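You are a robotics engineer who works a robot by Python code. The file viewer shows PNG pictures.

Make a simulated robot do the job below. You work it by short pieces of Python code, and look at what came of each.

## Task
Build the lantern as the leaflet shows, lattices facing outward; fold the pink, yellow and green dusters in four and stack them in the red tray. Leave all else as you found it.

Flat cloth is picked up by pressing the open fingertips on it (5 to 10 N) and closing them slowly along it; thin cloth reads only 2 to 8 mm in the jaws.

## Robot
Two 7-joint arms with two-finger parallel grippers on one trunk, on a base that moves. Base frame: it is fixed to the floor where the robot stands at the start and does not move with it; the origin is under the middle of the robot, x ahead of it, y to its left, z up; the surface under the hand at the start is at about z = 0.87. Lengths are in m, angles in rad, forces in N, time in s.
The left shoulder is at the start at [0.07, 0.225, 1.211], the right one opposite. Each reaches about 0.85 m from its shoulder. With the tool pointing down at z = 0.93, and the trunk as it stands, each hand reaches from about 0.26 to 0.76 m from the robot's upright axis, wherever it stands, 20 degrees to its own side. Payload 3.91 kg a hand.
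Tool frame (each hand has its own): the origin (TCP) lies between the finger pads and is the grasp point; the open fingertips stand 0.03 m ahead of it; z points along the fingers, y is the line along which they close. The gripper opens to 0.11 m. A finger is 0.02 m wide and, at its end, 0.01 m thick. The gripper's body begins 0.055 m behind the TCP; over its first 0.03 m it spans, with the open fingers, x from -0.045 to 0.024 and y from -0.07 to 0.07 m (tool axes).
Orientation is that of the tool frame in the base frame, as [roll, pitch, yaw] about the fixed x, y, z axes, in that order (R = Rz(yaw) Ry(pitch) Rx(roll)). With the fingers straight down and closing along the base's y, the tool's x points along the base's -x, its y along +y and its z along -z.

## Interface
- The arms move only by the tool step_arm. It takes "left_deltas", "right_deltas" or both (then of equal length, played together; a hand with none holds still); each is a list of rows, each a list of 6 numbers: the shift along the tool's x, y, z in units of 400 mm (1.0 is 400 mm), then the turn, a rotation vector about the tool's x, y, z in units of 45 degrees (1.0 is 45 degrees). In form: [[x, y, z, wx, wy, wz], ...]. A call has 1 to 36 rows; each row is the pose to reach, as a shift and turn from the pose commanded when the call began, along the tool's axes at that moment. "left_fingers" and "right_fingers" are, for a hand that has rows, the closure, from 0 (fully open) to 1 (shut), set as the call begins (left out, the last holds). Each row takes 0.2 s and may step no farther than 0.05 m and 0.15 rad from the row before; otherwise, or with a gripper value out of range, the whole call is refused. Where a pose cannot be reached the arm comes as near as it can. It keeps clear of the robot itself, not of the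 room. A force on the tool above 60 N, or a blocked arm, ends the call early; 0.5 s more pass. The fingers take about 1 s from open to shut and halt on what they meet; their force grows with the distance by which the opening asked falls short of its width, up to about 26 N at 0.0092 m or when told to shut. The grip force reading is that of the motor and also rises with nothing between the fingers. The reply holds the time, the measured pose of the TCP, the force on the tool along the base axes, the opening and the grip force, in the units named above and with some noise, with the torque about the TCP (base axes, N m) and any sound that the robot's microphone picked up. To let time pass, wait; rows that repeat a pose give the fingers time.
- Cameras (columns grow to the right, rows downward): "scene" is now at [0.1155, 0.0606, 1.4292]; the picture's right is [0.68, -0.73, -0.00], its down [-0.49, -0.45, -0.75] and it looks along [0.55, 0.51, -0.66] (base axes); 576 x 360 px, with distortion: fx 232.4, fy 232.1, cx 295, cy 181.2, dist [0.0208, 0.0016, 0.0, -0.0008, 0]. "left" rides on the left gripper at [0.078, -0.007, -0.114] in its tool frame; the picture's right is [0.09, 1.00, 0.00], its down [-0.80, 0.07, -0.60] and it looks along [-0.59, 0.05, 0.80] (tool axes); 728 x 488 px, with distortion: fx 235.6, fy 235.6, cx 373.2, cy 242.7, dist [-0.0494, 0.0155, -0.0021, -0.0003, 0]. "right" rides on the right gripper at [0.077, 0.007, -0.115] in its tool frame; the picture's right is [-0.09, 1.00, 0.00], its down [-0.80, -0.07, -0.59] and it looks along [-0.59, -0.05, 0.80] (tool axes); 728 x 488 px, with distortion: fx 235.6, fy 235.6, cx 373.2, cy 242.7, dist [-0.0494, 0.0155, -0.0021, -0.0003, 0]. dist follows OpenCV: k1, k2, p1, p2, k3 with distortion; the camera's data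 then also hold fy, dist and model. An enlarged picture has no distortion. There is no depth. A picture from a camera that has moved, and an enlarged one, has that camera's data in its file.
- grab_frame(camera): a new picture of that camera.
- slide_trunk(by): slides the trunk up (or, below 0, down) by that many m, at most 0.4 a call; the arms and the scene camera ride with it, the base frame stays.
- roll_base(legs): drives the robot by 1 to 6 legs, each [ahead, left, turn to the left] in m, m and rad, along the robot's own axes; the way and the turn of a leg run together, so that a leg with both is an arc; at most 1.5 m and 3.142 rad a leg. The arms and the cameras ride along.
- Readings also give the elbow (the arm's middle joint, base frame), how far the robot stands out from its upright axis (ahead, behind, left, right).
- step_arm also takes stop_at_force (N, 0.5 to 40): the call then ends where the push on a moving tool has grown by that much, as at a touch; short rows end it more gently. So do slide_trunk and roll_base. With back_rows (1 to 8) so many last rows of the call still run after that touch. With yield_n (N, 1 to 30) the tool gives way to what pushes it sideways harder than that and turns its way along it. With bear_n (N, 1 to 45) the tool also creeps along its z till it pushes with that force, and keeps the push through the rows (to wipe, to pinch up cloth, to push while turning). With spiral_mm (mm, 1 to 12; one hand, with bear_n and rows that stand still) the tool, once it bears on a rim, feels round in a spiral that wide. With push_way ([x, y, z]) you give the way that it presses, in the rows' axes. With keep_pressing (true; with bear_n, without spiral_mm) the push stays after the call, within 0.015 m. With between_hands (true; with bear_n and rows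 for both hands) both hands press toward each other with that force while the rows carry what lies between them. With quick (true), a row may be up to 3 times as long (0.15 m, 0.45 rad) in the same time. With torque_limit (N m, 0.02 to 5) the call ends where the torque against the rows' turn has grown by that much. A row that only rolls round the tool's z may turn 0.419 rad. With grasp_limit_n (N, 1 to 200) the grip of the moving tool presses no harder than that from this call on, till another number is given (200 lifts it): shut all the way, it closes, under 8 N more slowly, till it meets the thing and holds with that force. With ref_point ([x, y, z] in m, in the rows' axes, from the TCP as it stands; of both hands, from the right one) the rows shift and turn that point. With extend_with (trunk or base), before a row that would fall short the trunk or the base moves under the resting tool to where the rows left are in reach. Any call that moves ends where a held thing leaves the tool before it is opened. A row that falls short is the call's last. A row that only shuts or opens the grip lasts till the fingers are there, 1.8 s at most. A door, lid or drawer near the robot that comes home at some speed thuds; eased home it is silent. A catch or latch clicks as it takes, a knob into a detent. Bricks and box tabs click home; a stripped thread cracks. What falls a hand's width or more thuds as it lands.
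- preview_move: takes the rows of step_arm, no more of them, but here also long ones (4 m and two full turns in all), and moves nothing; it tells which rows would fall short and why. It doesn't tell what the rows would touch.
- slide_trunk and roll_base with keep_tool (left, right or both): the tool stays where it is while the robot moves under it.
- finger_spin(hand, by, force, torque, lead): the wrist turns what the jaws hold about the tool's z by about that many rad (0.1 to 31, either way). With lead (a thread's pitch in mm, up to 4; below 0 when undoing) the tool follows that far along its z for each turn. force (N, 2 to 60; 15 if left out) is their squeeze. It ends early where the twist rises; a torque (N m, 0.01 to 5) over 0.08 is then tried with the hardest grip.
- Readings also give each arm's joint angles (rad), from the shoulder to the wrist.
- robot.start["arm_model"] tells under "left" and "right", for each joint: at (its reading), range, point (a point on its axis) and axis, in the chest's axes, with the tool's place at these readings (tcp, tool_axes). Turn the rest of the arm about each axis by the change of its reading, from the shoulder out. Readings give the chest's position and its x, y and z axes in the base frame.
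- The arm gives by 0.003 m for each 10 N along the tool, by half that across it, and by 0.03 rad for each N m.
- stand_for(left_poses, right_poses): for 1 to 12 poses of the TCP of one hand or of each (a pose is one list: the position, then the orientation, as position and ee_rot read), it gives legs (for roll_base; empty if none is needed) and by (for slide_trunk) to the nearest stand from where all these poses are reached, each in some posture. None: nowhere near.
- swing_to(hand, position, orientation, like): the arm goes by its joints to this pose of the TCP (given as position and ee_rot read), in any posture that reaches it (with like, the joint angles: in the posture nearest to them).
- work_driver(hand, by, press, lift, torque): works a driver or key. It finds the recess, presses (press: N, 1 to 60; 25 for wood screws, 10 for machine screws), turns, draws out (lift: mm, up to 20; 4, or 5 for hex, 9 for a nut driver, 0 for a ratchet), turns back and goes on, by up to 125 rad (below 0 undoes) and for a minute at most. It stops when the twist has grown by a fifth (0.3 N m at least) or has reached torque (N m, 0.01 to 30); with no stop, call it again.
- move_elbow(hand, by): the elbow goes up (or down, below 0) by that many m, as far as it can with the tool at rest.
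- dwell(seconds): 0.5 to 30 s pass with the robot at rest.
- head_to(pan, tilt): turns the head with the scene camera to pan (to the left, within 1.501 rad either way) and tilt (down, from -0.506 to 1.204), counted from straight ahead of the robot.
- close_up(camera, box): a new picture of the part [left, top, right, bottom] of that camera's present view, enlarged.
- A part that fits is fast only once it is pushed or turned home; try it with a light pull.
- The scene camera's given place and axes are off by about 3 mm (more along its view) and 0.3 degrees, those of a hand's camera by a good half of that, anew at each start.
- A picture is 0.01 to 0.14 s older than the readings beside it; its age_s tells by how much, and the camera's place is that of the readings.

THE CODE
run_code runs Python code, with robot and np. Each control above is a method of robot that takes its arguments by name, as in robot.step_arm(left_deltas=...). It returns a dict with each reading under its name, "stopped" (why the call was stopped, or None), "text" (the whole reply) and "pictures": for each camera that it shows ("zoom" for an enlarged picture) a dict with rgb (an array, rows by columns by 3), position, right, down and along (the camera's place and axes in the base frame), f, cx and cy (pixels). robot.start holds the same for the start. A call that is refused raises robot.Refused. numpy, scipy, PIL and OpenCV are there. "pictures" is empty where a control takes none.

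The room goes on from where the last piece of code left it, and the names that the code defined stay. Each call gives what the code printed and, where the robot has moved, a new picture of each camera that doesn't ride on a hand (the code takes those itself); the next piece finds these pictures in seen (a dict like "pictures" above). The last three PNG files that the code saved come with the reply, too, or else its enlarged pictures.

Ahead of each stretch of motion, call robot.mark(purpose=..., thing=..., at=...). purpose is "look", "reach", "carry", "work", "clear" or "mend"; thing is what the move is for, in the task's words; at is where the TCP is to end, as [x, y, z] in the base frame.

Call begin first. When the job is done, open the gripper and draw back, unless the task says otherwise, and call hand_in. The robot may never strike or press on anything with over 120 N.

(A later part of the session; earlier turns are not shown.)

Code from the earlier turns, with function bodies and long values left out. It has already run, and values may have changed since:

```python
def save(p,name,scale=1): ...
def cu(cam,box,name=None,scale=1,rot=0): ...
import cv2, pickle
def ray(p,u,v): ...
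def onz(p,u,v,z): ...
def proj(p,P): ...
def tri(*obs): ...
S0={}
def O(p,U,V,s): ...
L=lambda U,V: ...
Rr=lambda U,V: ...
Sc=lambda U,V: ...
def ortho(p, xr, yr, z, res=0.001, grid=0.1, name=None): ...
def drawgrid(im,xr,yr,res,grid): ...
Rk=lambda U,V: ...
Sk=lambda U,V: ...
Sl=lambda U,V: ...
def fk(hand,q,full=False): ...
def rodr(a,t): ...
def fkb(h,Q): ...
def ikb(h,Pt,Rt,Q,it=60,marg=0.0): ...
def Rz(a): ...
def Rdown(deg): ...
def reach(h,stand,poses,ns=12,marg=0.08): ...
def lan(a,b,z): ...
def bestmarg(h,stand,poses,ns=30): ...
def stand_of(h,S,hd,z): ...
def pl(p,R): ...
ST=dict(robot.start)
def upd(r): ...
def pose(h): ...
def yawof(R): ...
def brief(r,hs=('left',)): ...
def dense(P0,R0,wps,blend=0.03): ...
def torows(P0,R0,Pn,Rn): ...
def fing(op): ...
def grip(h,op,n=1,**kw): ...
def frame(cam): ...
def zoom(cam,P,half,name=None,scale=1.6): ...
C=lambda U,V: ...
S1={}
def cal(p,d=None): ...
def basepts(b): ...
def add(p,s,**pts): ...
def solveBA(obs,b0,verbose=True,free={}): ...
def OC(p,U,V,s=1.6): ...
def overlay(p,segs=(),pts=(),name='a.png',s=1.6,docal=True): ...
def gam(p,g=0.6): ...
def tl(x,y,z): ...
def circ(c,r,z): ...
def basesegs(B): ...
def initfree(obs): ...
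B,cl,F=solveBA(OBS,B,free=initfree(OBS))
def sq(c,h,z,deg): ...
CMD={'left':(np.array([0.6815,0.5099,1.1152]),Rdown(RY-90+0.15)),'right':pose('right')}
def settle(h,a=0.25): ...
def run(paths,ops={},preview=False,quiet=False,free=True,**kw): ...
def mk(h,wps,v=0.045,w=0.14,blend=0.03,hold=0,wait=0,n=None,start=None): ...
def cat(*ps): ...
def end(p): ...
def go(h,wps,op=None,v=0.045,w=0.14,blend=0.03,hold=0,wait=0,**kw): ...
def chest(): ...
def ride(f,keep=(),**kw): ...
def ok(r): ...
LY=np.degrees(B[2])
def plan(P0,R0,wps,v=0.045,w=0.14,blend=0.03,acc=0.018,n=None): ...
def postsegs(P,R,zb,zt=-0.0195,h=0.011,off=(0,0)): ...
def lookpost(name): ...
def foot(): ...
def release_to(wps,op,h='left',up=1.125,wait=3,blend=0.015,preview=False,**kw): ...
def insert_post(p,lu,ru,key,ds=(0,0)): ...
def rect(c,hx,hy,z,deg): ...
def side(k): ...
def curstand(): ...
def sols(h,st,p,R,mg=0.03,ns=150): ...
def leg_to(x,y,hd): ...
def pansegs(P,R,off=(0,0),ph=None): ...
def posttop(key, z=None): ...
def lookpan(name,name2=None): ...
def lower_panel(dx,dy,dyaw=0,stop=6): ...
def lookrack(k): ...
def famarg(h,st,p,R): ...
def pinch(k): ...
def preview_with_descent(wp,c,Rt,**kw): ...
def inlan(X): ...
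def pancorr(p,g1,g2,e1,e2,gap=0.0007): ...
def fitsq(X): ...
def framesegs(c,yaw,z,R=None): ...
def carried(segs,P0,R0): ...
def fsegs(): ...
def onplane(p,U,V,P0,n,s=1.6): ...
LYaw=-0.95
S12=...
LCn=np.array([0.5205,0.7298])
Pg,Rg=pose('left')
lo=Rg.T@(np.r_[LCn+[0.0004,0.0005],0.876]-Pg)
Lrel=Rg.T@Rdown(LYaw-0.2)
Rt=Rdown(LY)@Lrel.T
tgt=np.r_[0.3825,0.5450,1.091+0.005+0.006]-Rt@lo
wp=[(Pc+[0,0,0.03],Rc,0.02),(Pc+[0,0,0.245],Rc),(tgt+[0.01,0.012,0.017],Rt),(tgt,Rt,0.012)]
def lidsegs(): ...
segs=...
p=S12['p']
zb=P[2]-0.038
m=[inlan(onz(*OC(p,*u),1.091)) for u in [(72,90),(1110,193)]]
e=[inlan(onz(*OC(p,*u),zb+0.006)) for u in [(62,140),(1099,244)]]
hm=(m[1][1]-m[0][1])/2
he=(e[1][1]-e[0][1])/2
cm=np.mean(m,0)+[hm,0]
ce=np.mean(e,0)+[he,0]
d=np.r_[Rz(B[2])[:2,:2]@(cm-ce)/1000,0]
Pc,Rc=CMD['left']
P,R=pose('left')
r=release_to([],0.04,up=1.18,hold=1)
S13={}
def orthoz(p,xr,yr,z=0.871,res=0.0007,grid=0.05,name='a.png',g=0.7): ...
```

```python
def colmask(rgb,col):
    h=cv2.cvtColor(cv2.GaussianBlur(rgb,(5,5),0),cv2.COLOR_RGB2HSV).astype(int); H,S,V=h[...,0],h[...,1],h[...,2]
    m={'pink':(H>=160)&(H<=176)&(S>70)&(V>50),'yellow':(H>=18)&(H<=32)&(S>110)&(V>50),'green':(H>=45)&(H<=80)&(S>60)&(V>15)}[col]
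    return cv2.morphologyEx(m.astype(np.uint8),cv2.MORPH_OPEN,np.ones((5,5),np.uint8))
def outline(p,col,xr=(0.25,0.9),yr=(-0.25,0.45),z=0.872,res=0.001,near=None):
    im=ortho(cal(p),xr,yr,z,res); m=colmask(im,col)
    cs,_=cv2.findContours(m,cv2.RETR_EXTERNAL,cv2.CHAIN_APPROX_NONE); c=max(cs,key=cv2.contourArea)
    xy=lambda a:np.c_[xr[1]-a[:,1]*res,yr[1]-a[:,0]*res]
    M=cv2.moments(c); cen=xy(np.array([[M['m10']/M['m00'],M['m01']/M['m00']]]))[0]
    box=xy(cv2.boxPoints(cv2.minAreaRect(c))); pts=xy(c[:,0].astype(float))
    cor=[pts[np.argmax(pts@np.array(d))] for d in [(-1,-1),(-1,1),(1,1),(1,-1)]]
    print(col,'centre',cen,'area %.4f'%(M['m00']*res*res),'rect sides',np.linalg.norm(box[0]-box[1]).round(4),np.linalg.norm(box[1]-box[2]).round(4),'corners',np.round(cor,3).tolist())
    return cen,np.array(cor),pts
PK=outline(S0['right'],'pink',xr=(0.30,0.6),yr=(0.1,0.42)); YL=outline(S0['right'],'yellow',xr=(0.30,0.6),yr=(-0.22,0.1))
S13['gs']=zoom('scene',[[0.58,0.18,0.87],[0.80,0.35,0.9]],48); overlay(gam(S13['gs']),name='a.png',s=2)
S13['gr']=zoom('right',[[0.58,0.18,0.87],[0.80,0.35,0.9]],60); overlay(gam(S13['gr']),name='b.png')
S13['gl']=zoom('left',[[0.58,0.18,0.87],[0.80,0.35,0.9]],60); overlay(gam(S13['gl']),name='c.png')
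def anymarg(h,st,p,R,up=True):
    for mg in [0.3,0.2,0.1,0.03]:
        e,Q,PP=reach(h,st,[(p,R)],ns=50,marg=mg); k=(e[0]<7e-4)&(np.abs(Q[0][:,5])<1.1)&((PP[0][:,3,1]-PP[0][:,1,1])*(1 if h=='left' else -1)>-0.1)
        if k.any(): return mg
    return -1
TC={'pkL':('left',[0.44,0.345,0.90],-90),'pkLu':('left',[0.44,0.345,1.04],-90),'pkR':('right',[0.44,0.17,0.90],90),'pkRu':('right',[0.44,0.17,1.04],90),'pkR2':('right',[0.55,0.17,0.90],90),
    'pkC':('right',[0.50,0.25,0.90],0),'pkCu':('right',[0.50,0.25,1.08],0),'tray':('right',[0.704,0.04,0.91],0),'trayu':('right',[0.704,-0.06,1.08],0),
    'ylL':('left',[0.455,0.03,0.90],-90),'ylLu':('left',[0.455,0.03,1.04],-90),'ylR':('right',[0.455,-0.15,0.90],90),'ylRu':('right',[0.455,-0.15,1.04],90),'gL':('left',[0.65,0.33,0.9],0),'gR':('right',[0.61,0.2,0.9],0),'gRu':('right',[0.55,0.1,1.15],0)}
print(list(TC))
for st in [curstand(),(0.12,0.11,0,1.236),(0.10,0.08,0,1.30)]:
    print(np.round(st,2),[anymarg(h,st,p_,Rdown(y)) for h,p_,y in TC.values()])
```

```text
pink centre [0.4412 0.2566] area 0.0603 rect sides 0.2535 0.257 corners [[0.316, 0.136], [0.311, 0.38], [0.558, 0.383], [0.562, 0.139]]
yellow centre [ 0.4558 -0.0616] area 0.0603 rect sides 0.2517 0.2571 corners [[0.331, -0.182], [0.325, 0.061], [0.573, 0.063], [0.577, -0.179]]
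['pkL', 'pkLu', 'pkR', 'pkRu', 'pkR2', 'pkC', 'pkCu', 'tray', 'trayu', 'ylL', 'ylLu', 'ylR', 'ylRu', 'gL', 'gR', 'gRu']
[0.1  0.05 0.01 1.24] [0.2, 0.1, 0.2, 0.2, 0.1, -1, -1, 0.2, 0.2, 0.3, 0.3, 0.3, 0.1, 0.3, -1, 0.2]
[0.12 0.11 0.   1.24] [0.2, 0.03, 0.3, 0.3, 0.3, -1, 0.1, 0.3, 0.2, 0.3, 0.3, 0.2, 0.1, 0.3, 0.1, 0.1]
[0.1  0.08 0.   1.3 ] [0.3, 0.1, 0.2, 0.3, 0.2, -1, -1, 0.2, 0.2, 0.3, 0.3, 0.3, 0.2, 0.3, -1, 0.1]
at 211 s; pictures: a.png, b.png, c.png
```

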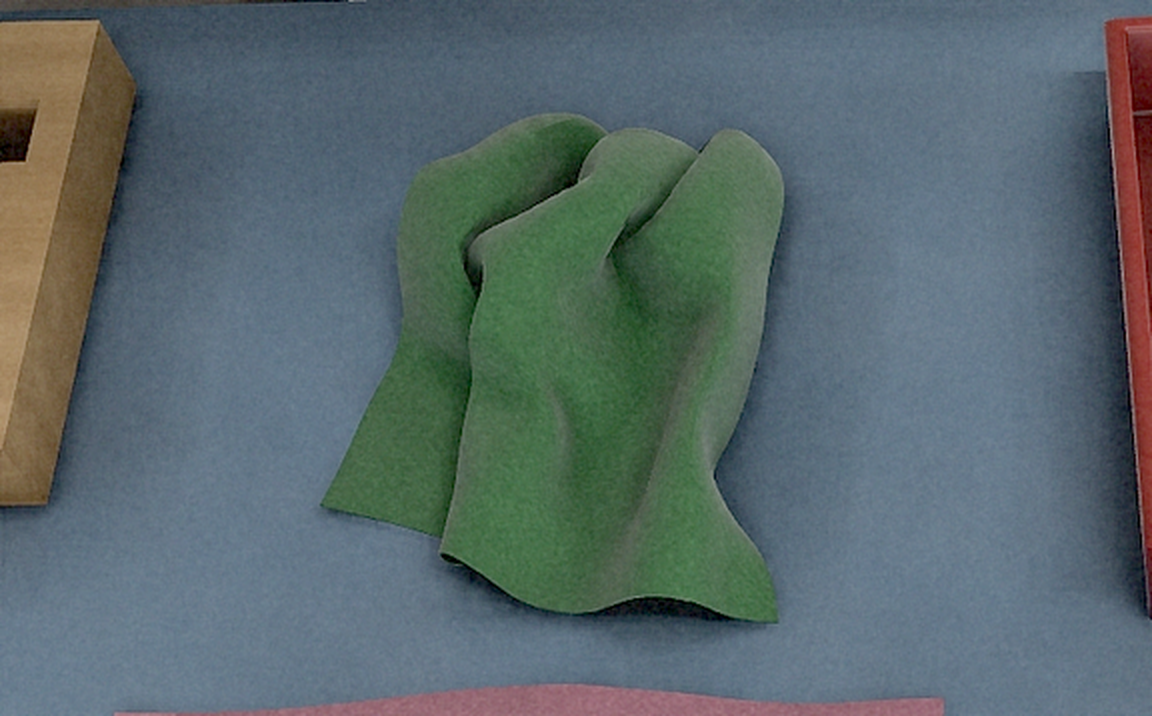

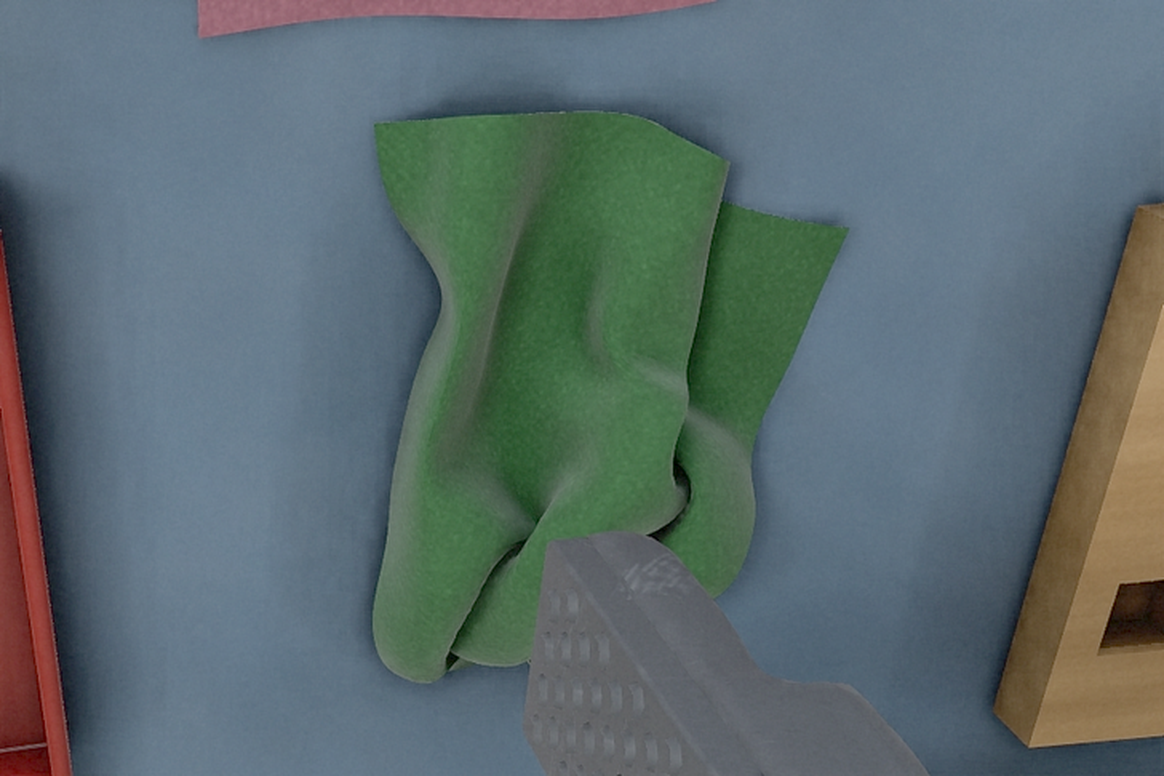

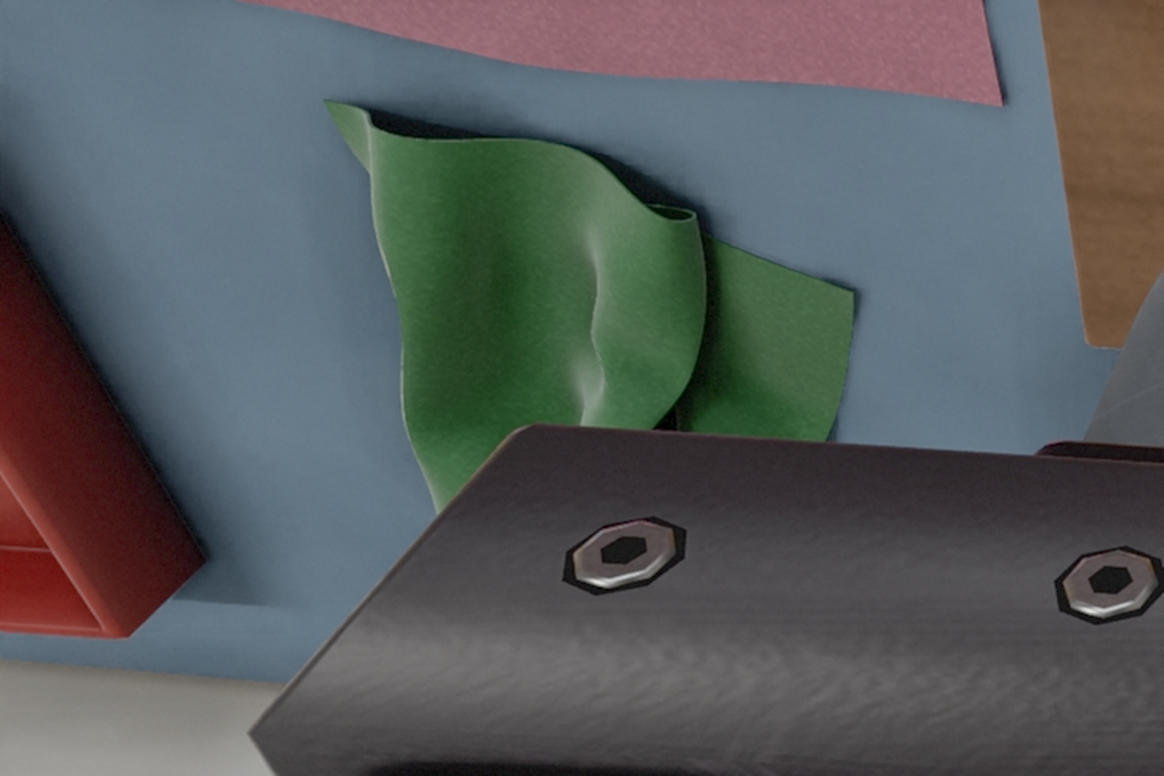

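```python
TC.update({'pkL':('left',[0.44,0.338,0.90],-90),'pkLu':('left',[0.42,0.30,1.04],-90),'pkC':('right',[0.47,0.215,0.90],0),'pkCu':('right',[0.47,0.215,1.08],0),'gRu':('right',[0.5,0.05,1.17],0),'gLu':('left',[0.5,0.27,1.17],0)})
print(list(TC))
for st in [(0.08,0.12,0,1.236),(0.08,0.12,0,1.28),(0.10,0.12,0,1.28),(0.08,0.10,0.05,1.26)]:
    print(np.round(st,2),[anymarg(h,st,p_,Rdown(y)) for h,p_,y in TC.values()])
# camera housing in the earlier view of the left hand (tool at 0.5114,0.4996,1.0015, yaw -90)
S1['leaf']['cam']='scene'
for u in [(816,418),(851,471),(883,381),(860,368)]:
    print([np.round(onplane(S1['leaf'],*u,[x,0,0],np.array([1.,0,0]),2)-[0.5114,0.4996,1.0015],3) for x in (0.488,0.504,0.52)])
```

```text
['pkL', 'pkLu', 'pkR', 'pkRu', 'pkR2', 'pkC', 'pkCu', 'tray', 'trayu', 'ylL', 'ylLu', 'ylR', 'ylRu', 'gL', 'gR', 'gRu', 'gLu']
[0.08 0.12 0.   1.24] [0.3, 0.1, 0.3, 0.3, 0.3, 0.1, 0.2, 0.3, 0.1, 0.3, 0.3, 0.3, 0.2, 0.3, 0.1, 0.03, 0.1]
[0.08 0.12 0.   1.28] [0.3, 0.1, 0.3, 0.3, 0.3, 0.1, 0.2, 0.3, 0.2, 0.3, 0.3, 0.3, 0.2, 0.3, 0.1, 0.03, 0.1]
[0.1  0.12 0.   1.28] [0.3, 0.1, 0.3, 0.3, 0.3, 0.1, 0.2, 0.3, 0.2, 0.3, 0.3, 0.3, 0.2, 0.3, 0.1, 0.03, 0.1]
[0.08 0.1  0.05 1.26] [0.3, 0.1, 0.3, 0.3, 0.3, 0.1, 0.2, 0.3, 0.2, 0.3, 0.3, 0.3, 0.2, 0.3, 0.1, 0.03, 0.2]
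[array([-0.023,  0.093,  0.129]), array([-0.007,  0.116,  0.116]), array([0.009, 0.139, 0.104])]
[array([-0.023,  0.076,  0.113]), array([-0.007,  0.098,  0.1  ]), array([0.009, 0.12 , 0.087])]
[array([-0.023,  0.049,  0.156]), array([-0.007,  0.07 ,  0.145]), array([0.009, 0.091, 0.134])]
[array([-0.023,  0.062,  0.157]), array([-0.007,  0.083,  0.146]), array([0.009, 0.105, 0.135])]
at 211 s; pictures: none, as the robot has not moved
```

```python
def midx(pts,y): 
    s=pts[np.abs(pts[:,1]-y)<0.004,0]; return (s.min()+s.max())/2,s.max()-s.min()
print([midx(PK[2],y) for y in (0.338,0.26,0.175)],[midx(YL[2],y) for y in (0.018,-0.06,-0.142)])
xl=midx(PK[2],0.338)[0]; xr_=midx(PK[2],0.175)[0]
robot.mark(purpose='reach',thing='pink duster',at=[xl,0.338,0.901])
ride(robot.roll_base,legs=[leg_to(0.09,0.12,0.0)])
def both(wl,wr,v=0.045,w=0.14,blend=0.03,hold=0,wait=0):
    n=max(len(mk('left',wl,v,w,blend)[0]),len(mk('right',wr,v,w,blend)[0]))
    return {'left':mk('left',wl,v,w,blend,hold,wait,n=n),'right':mk('right',wr,v,w,blend,hold,wait,n=n)}
CY=0.9
wl=[([0.42,0.37,1.175],Rdown(-50)),([xl,0.33,1.03],Rdown(CY-90)),([xl,0.338,0.915],Rdown(CY-90),0.03)]
wr=[([xr_,0.16,1.03],Rdown(CY+90)),([xr_,0.175,0.915],Rdown(CY+90),0.03)]
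r=run(both(wl,wr),preview=True)
```

```text
[(np.float64(0.43899999999999995), np.float64(0.244)), (np.float64(0.44349999999999995), np.float64(0.251)), (np.float64(0.44149999999999995), np.float64(0.243))] [(np.float64(0.45399999999999996), np.float64(0.244)), (np.float64(0.45849999999999996), np.float64(0.251)), (np.float64(0.45599999999999996), np.float64(0.242))]
t 212.3 stopped: None
  left [0.374  0.6162 1.1783] yaw 4.67 z [ 0.0024 -0.0054 -1.    ] F [0.6, -1.0, 1.9] T [0.12, 0.19, -0.05] open 0.04 grip 0.1 q [ 0.44  2.49 -0.43  2.01 -1.33  0.8   1.79]
  right [0.5343 0.1311 1.3206] yaw -0.32 z [-0.     -0.0056 -1.    ] F [0.5, -1.5, -1.3] T [0.08, 0.12, -0.05] open 0.1099 grip 0.1 q [ 2.8  -0.18 -2.34  1.22 -1.42  1.44  2.54]
  robot [0.0914, 0.1185, -0.003] chest [0.0925, 0.1253, 1.2358]
18 rows: every row is in reach
at 212 s; pictures: scene
```

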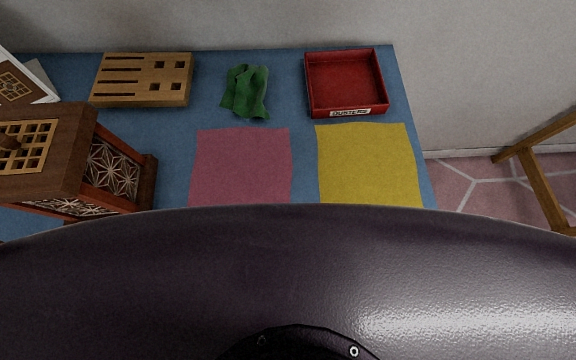

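```python
def chestT(): return np.array(ST['chest position']),np.array(ST['chest axes']).T
def lanclear(h,q):
    c,Cm=chestT(); P,R,PP,AA=fkb(h,np.array([q])); W=lambda x:c+Cm@x
    pts=[W(x) for x in PP[0]]; P=W(P[0]); R=Cm@R[0]
    caps=[(pts[1],pts[3],0.06),(pts[3],pts[4],0.05),(pts[4],pts[5],0.055),(pts[5],P-0.10*R[:,2],0.047),(P+R@[0.0,-0.05,-0.08],P+R@[0,0.05,-0.08],0.035),(P+R@[0.075,0,-0.125],P+R@[0.03,0,-0.135],0.03),(P+R@[0,0,0.02],P,0.035)]
    out=[]
    for a,b,rad in caps:
        X=a+np.linspace(0,1,12)[:,None]*(b-a); Lc=(X[:,:2]-B[:2])@Rz(B[2])[:2,:2]
        d=np.linalg.norm(np.c_[np.maximum(np.abs(Lc)-0.08,0),np.maximum(X[:,2]-1.091,0)],axis=1)
        d2=np.linalg.norm(X-np.r_[B[:2],1.10],axis=1)-0.014
        out.append(min(d.min(),d2.min())-rad)
    return np.array(out)
def predict(h,path):
    c,Cm=chestT(); q=np.array([ST[h+'_joint angles']]); m=np.full(7,9.)
    for P,R in zip(*path):
        q,e,_=ikb(h,(Cm.T@(P-c))[None],(Cm.T@R)[None],q,it=12,marg=0.03); m=np.minimum(m,lanclear(h,q[0]))
    print(h,'predicted q',np.round(q[0],2),'lantern clearance',np.round(m,3)); return m.min()
pp=both(wl,wr)
if predict('left',pp['left'])>0.012:
    r=run(pp,{'left':0.06,'right':0.06}); print(lanclear('left',ST['left_joint angles']),ST['left_elbow'],ST['right_elbow'])
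    def look3(P,half=110):
        a=zoom('scene',P,half); overlay(gam(a,0.7),name='a.png',s=2)
        b=frame('left'); save(gam(b,0.7),'b.png',1.4); c=frame('right'); save(gam(c,0.7),'c.png',1.4); return a,b,c
    v=look3([[0.44,0.26,0.9]])
```

```text
left predicted q [-0.82  2.54  0.41  2.29 -0.71  0.08  1.38] lantern clearance [0.161 0.108 0.077 0.084 0.092 0.026 0.01 ]
at 212 s; pictures: none, as the robot has not moved
```

```python
r=run(pp,{'left':0.06,'right':0.06}); print(lanclear('left',ST['left_joint angles']),ST['left_elbow'],ST['right_elbow'])
def look3(P,half=110):
    a=zoom('scene',P,half); overlay(gam(a,0.7),name='a.png',s=2)
    b=frame('left'); save(gam(b,0.7),'b.png',1.4); c=frame('right'); save(gam(c,0.7),'c.png',1.4); return a,b,c
v=look3([[0.44,0.26,0.9]])
```

```text
t 217.0 stopped: None
  left [0.44   0.3362 0.9153] yaw -89.13 z [-0.0016 -0.     -1.    ] F [-0.1, 0.5, 0.5] T [-0.13, 0.29, 0.04] open 0.06 grip 0.1 q [-0.9   2.41  0.54  2.29 -0.86  0.04  1.34]
  right [0.4418 0.1724 0.9137] yaw 91.02 z [ 0.0016  0.002  -1.    ] F [0.5, 0.2, -1.0] T [-0.09, 0.13, -0.1] open 0.0603 grip 0.1 q [ 2.08 -0.14 -2.21  1.88 -0.76  0.28  1.95]
  > left joints allow a turn about the tool's z of: [4.363, -1.745]
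  > right joints allow a turn about the tool's z of: [1.222, -1.222]
[0.1526 0.108  0.0809 0.0877 0.0961 0.03   0.0996] [0.352, 0.537, 1.366] [0.423, -0.049, 1.369]
at 217 s; pictures: scene, a.png, b.png, c.png
```

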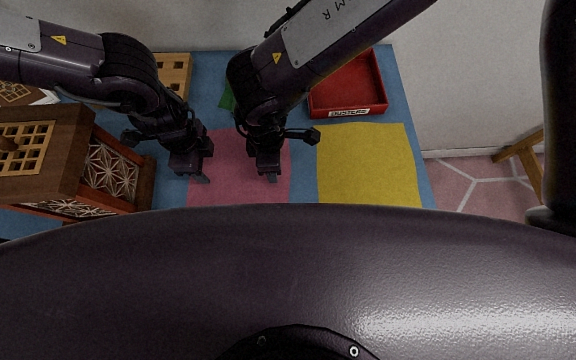

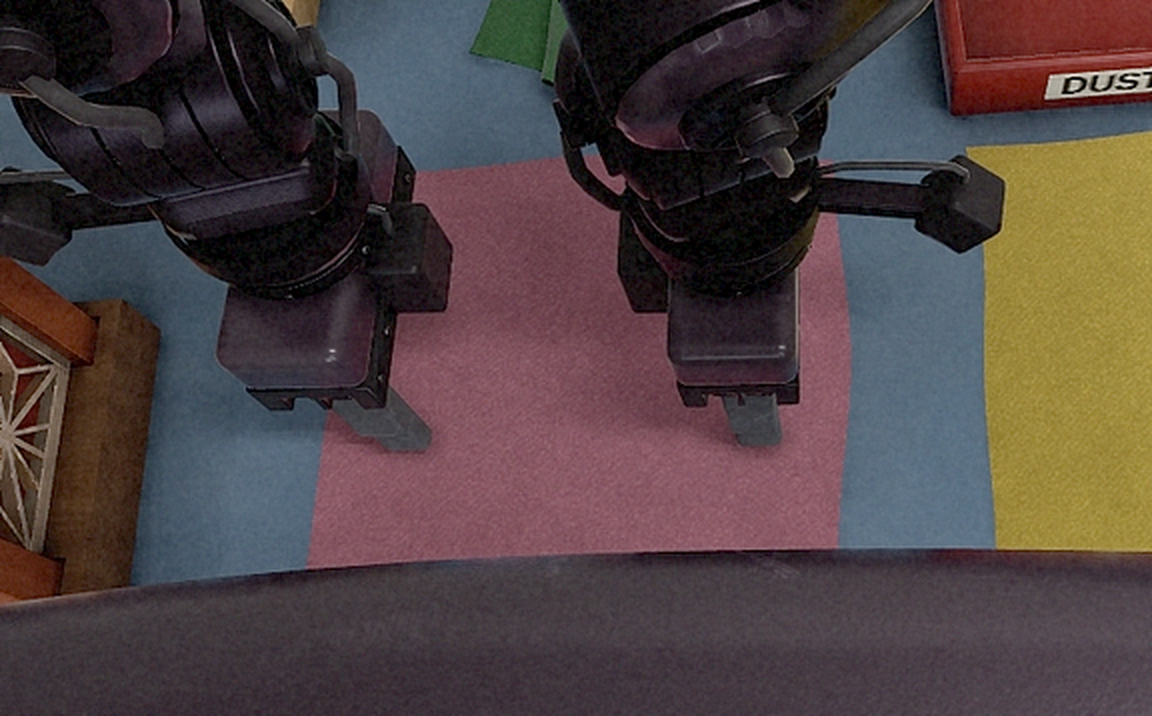

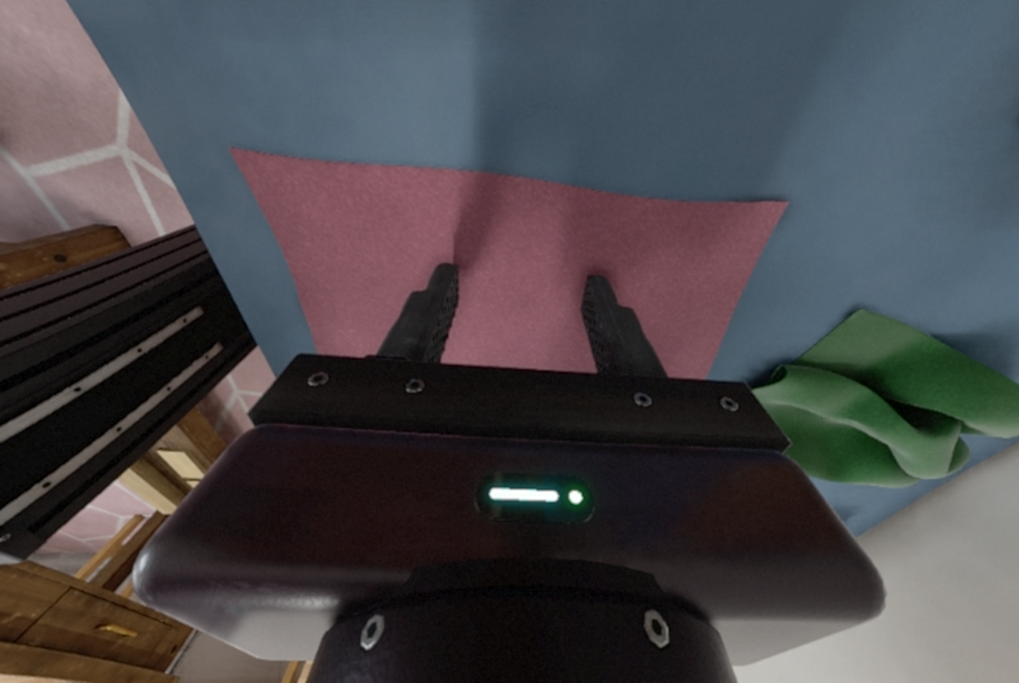

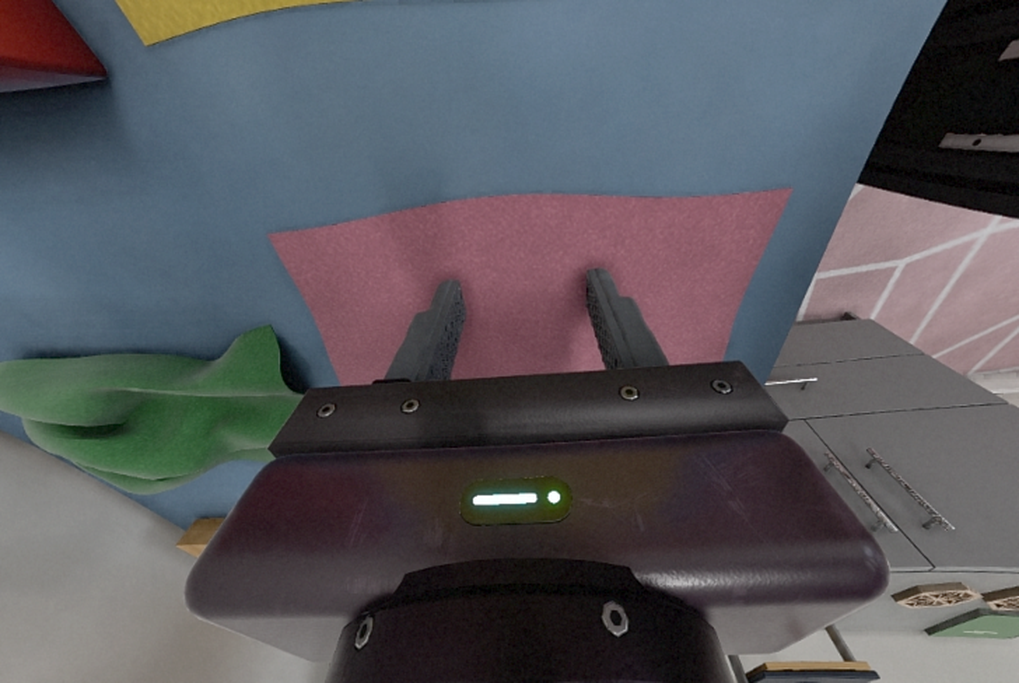

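```python
def still(h,n,d=(0,0,0)):
    P,R=CMD[h]; return (np.array([P+np.array(d)*min(1,(i+1)/2) for i in range(n)]),np.array([R]*n))
robot.mark(purpose='work',thing='pink duster',at=[xl,0.338,0.901])
r=run({'left':still('left',8,(0,0.001,-0.010)),'right':still('right',8,(0,0.002,-0.009))},bear_n=7,keep_pressing=True)
print(ST.get('left_mean force'),ST.get('right_mean force'))
```

```text
t 218.8 stopped: None
  left [0.4401 0.3368 0.9011] yaw -89.13 z [ 0.0004  0.     -1.    ] F [-0.9, 1.0, 8.1] T [0.24, -0.07, 0.14] open 0.06 grip 0.0 q [-0.95  2.42  0.53  2.27 -0.84  0.01  1.33]
  right [0.4422 0.1741 0.9012] yaw 91.02 z [-0.0004 -0.     -1.    ] F [-2.3, -2.2, 7.3] T [0.03, -0.11, 0.07] open 0.0603 grip 0.1 q [ 2.04 -0.16 -2.22  1.85 -0.76  0.26  1.94]
  > left joints allow a turn about the tool's z of: [4.363, -1.745]
  > right joints allow a turn about the tool's z of: [1.222, -1.047]
[-0.49, 0.65, 4.59] [-1.17, -2.04, 7.8]
at 219 s; pictures: scene
```

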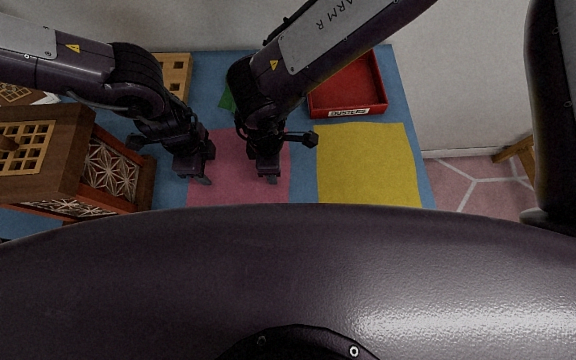

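```python
r=run({'left':still('left',8),'right':still('right',8)},{'left':0.0,'right':0.0},bear_n=7,grasp_limit_n=7.5)
v=look3([[0.44,0.26,0.9]])
```

```text
t 225.1 stopped: None
  left [0.4401 0.3367 0.9012] yaw -88.90 z [-0.0016 -0.002  -1.    ] F [-0.1, -1.9, 6.3] T [0.43, 0.15, 0.22] open 0.002 grip 8.0 q [-0.94  2.42  0.53  2.27 -0.84  0.01  1.33]
  right [0.4418 0.1749 0.9013] yaw 91.02 z [-0.0016  0.003  -1.    ] F [-2.6, -1.3, 8.6] T [0.1, -0.22, -0.03] open 0.0023 grip 8.1 q [ 2.04 -0.15 -2.22  1.85 -0.76  0.26  1.94]
  > left joints allow a turn about the tool's z of: [4.363, -1.745]
  > right joints allow a turn about the tool's z of: [1.222, -1.047]
at 225 s; pictures: scene, a.png, b.png, c.png
```

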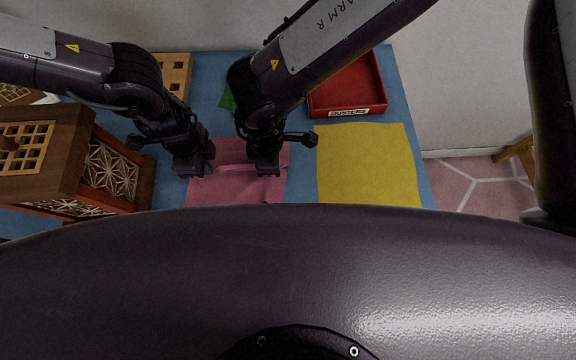

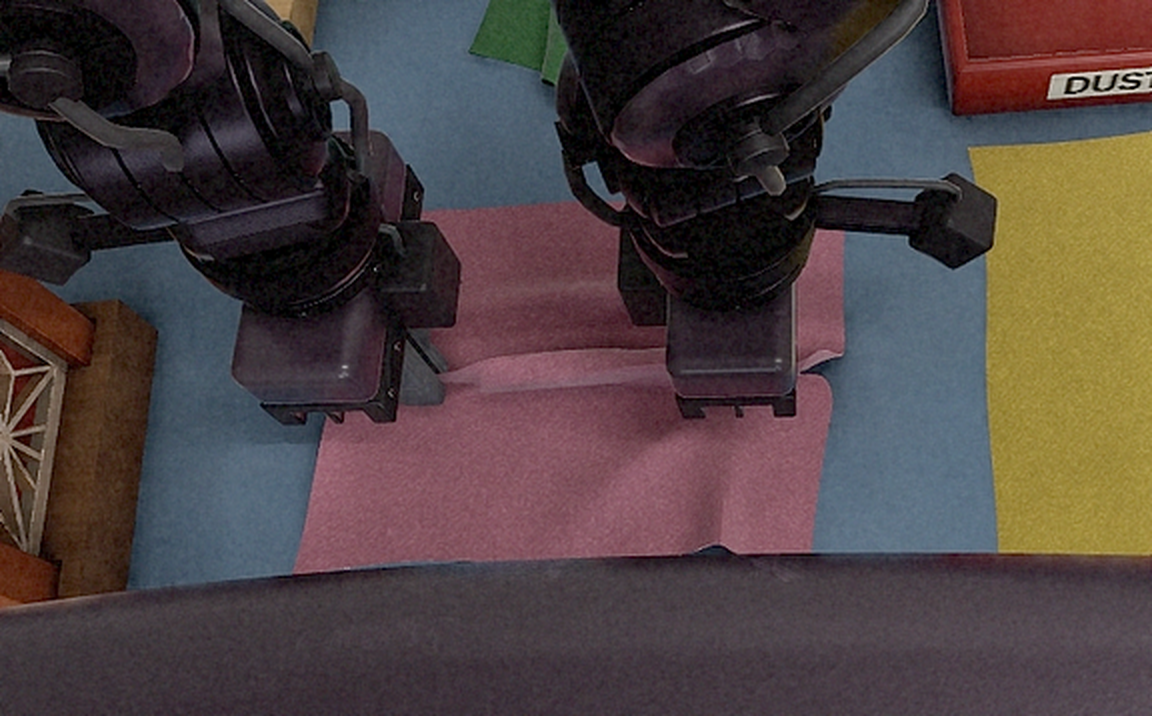

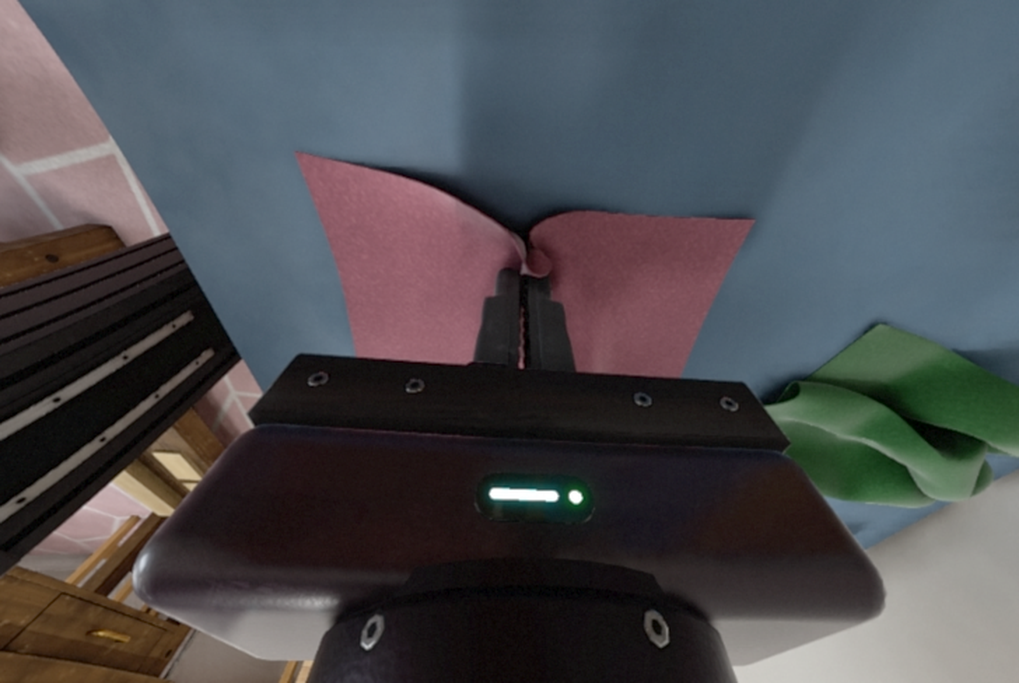

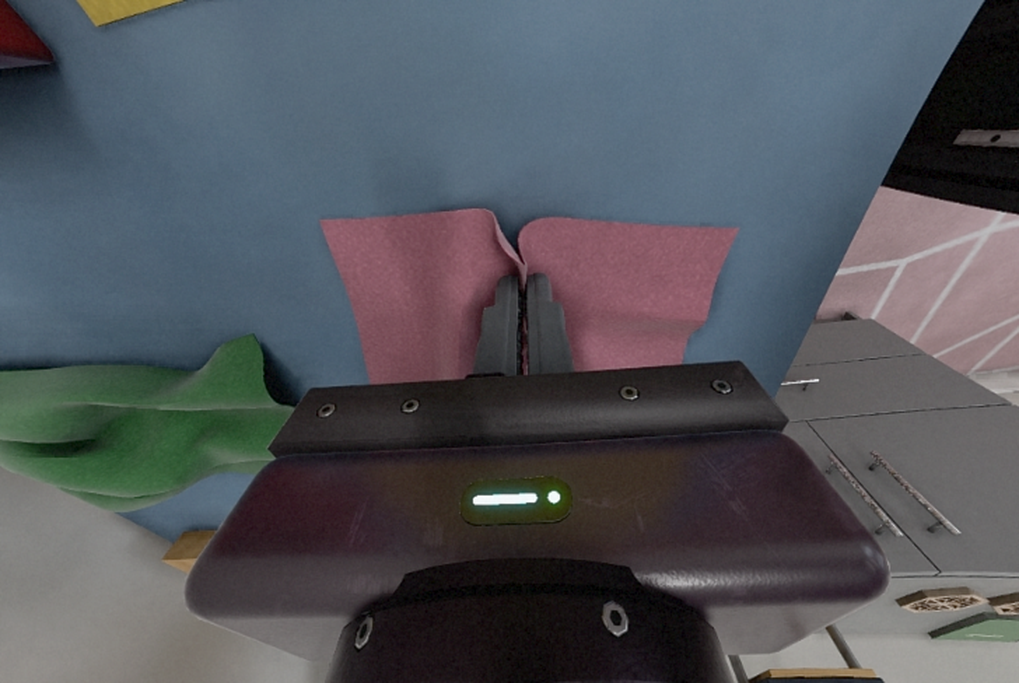

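```python
Pl,Rl=CMD['left']; Pr,Rr_=CMD['right']
for nm,p_,us in [('L',v[1],[(297,153),(754,220)]),('R',v[2],[(321,219),(739,228)])]:
    print(nm,[onz(*OC(p_,*u,1.4),0.871) for u in us])
yl,yr=0.297,0.133
wl=[([Pl[0],Pl[1]-0.008,0.93],Rl,0.015),([0.40,yl,1.015],Rl,0.022)]
wr=[([Pr[0],Pr[1]-0.008,0.93],Rr_,0.015),([0.402,yr,1.015],Rr_,0.022)]
pp=both(wl,wr,blend=0.02,hold=2); r=run(pp,preview=True)
if ok(r):
    r=run(pp,grasp_limit_n=14)
    v=look3([[0.42,0.21,0.95]])
```

```text
L [array([0.3464, 0.3862, 0.871 ]), array([0.5379, 0.3812, 0.871 ])]
R [array([0.5277, 0.1331, 0.871 ]), array([0.3414, 0.1499, 0.871 ])]
10 rows: every row is in reach
t 227.3 stopped: None
  left [0.4008 0.2957 1.0131] yaw -88.79 z [-0.0035 -0.0041 -1.    ] F [-0.2, -1.0, 1.1] T [0.3, 0.07, -0.05] open 0.002 grip 12.8 q [-0.67  2.37  0.81  2.5  -1.05  0.31  1.59]
  right [0.4025 0.1305 1.0121] yaw 91.02 z [-0.0036  0.0029 -1.    ] F [-0.5, -1.0, -0.4] T [0.17, 0.03, -0.08] open 0.0023 grip 12.9 q [ 2.32  0.11 -2.03  2.17 -0.86  0.42  2.02]
  > left joints allow a turn about the tool's z of: [4.538, -1.396]
  > right joints allow a turn about the tool's z of: [1.047, -4.538]
at 229 s; pictures: scene, a.png, b.png, c.png
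```

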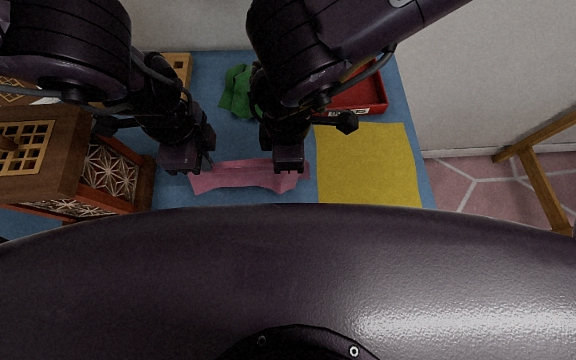

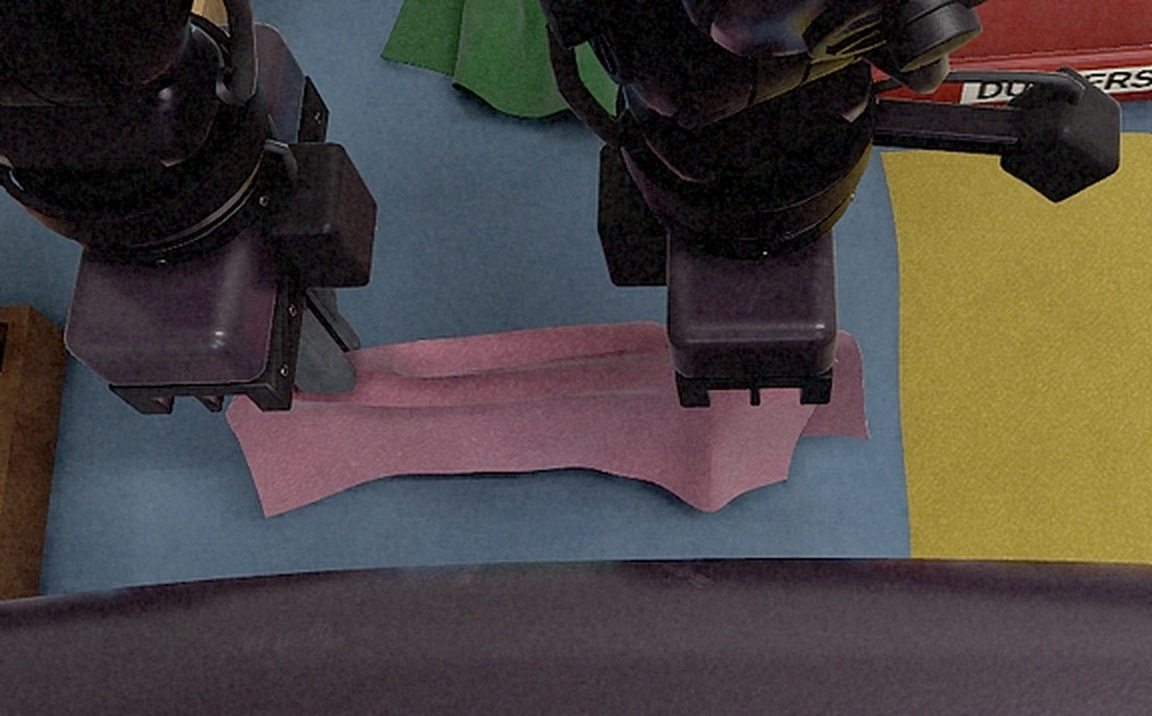

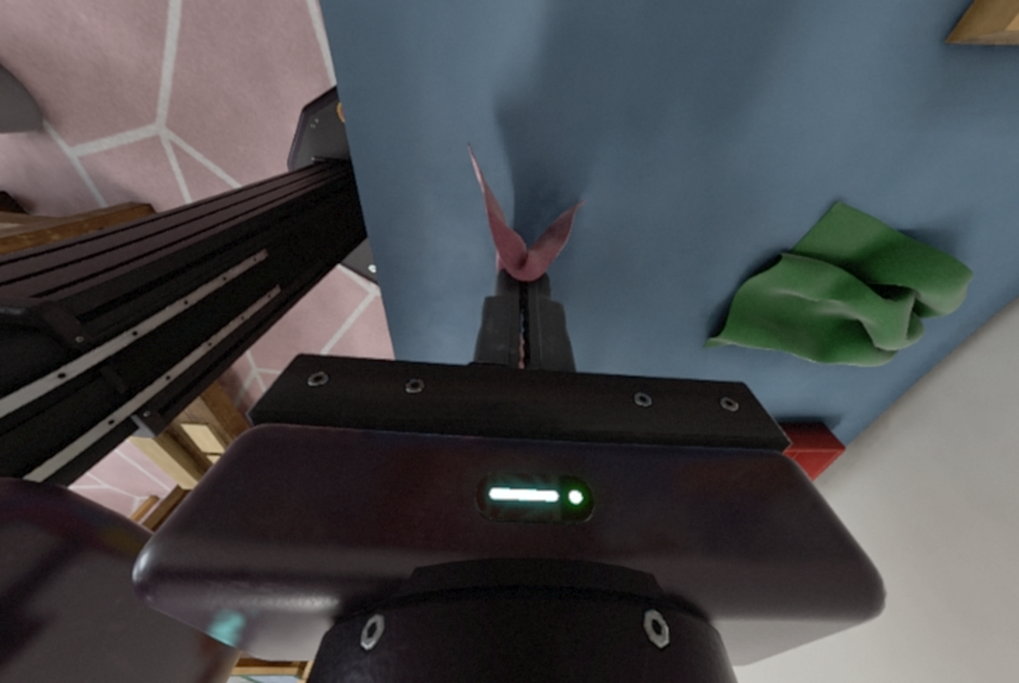

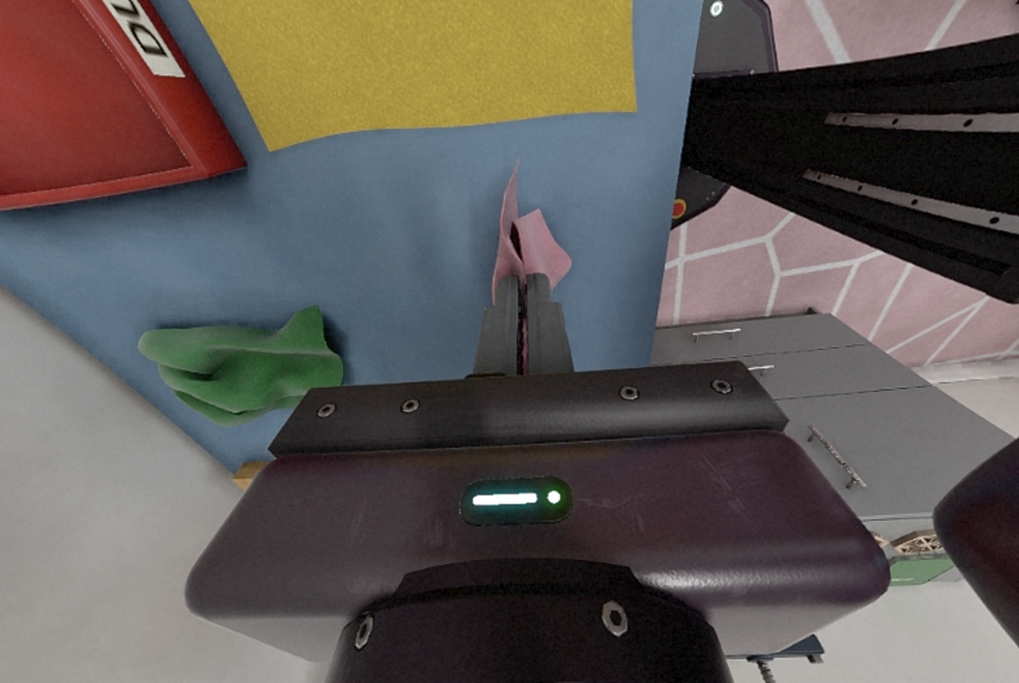

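```python
def laypath(x0,y,R,x1,z1=0.913):
    L=x1-x0
    return [([x0+0.18*L,y,0.989],R,0.02),([x0+0.52*L,y,0.968],R,0.02),([x1-0.006,y,z1+0.003],R,0.02),([x1,y,z1],R,0.012)]
pp=both(laypath(0.40,yl,Rl,0.527),laypath(0.402,yr,Rr_,0.529),blend=0.012,hold=1); r=run(pp,preview=True)
if ok(r):
    r=run(pp)
    v=look3([[0.48,0.21,0.9]])
```

```text
11 rows: every row is in reach
t 231.1 stopped: None
  left [0.5274 0.2956 0.9127] yaw -89.07 z [ 0.0004  0.     -1.    ] F [0.4, -0.9, 0.3] T [0.08, 0.25, 0.16] open 0.002 grip 12.8 q [-1.1   2.55  0.77  1.96 -0.94  0.17  1.29]
  right [0.5289 0.1307 0.9117] yaw 91.08 z [ 0.0016  0.002  -1.    ] F [0.6, 0.6, 1.4] T [-0.05, 0.31, 0.1] open 0.0023 grip 13.1 q [ 2.   -0.   -2.27  1.7  -0.82  0.34  1.66]
  > left joints allow a turn about the tool's z of: [4.189, -1.745]
  > right joints allow a turn about the tool's z of: [1.571, -4.887]
at 231 s; pictures: scene, a.png, b.png, c.png
```

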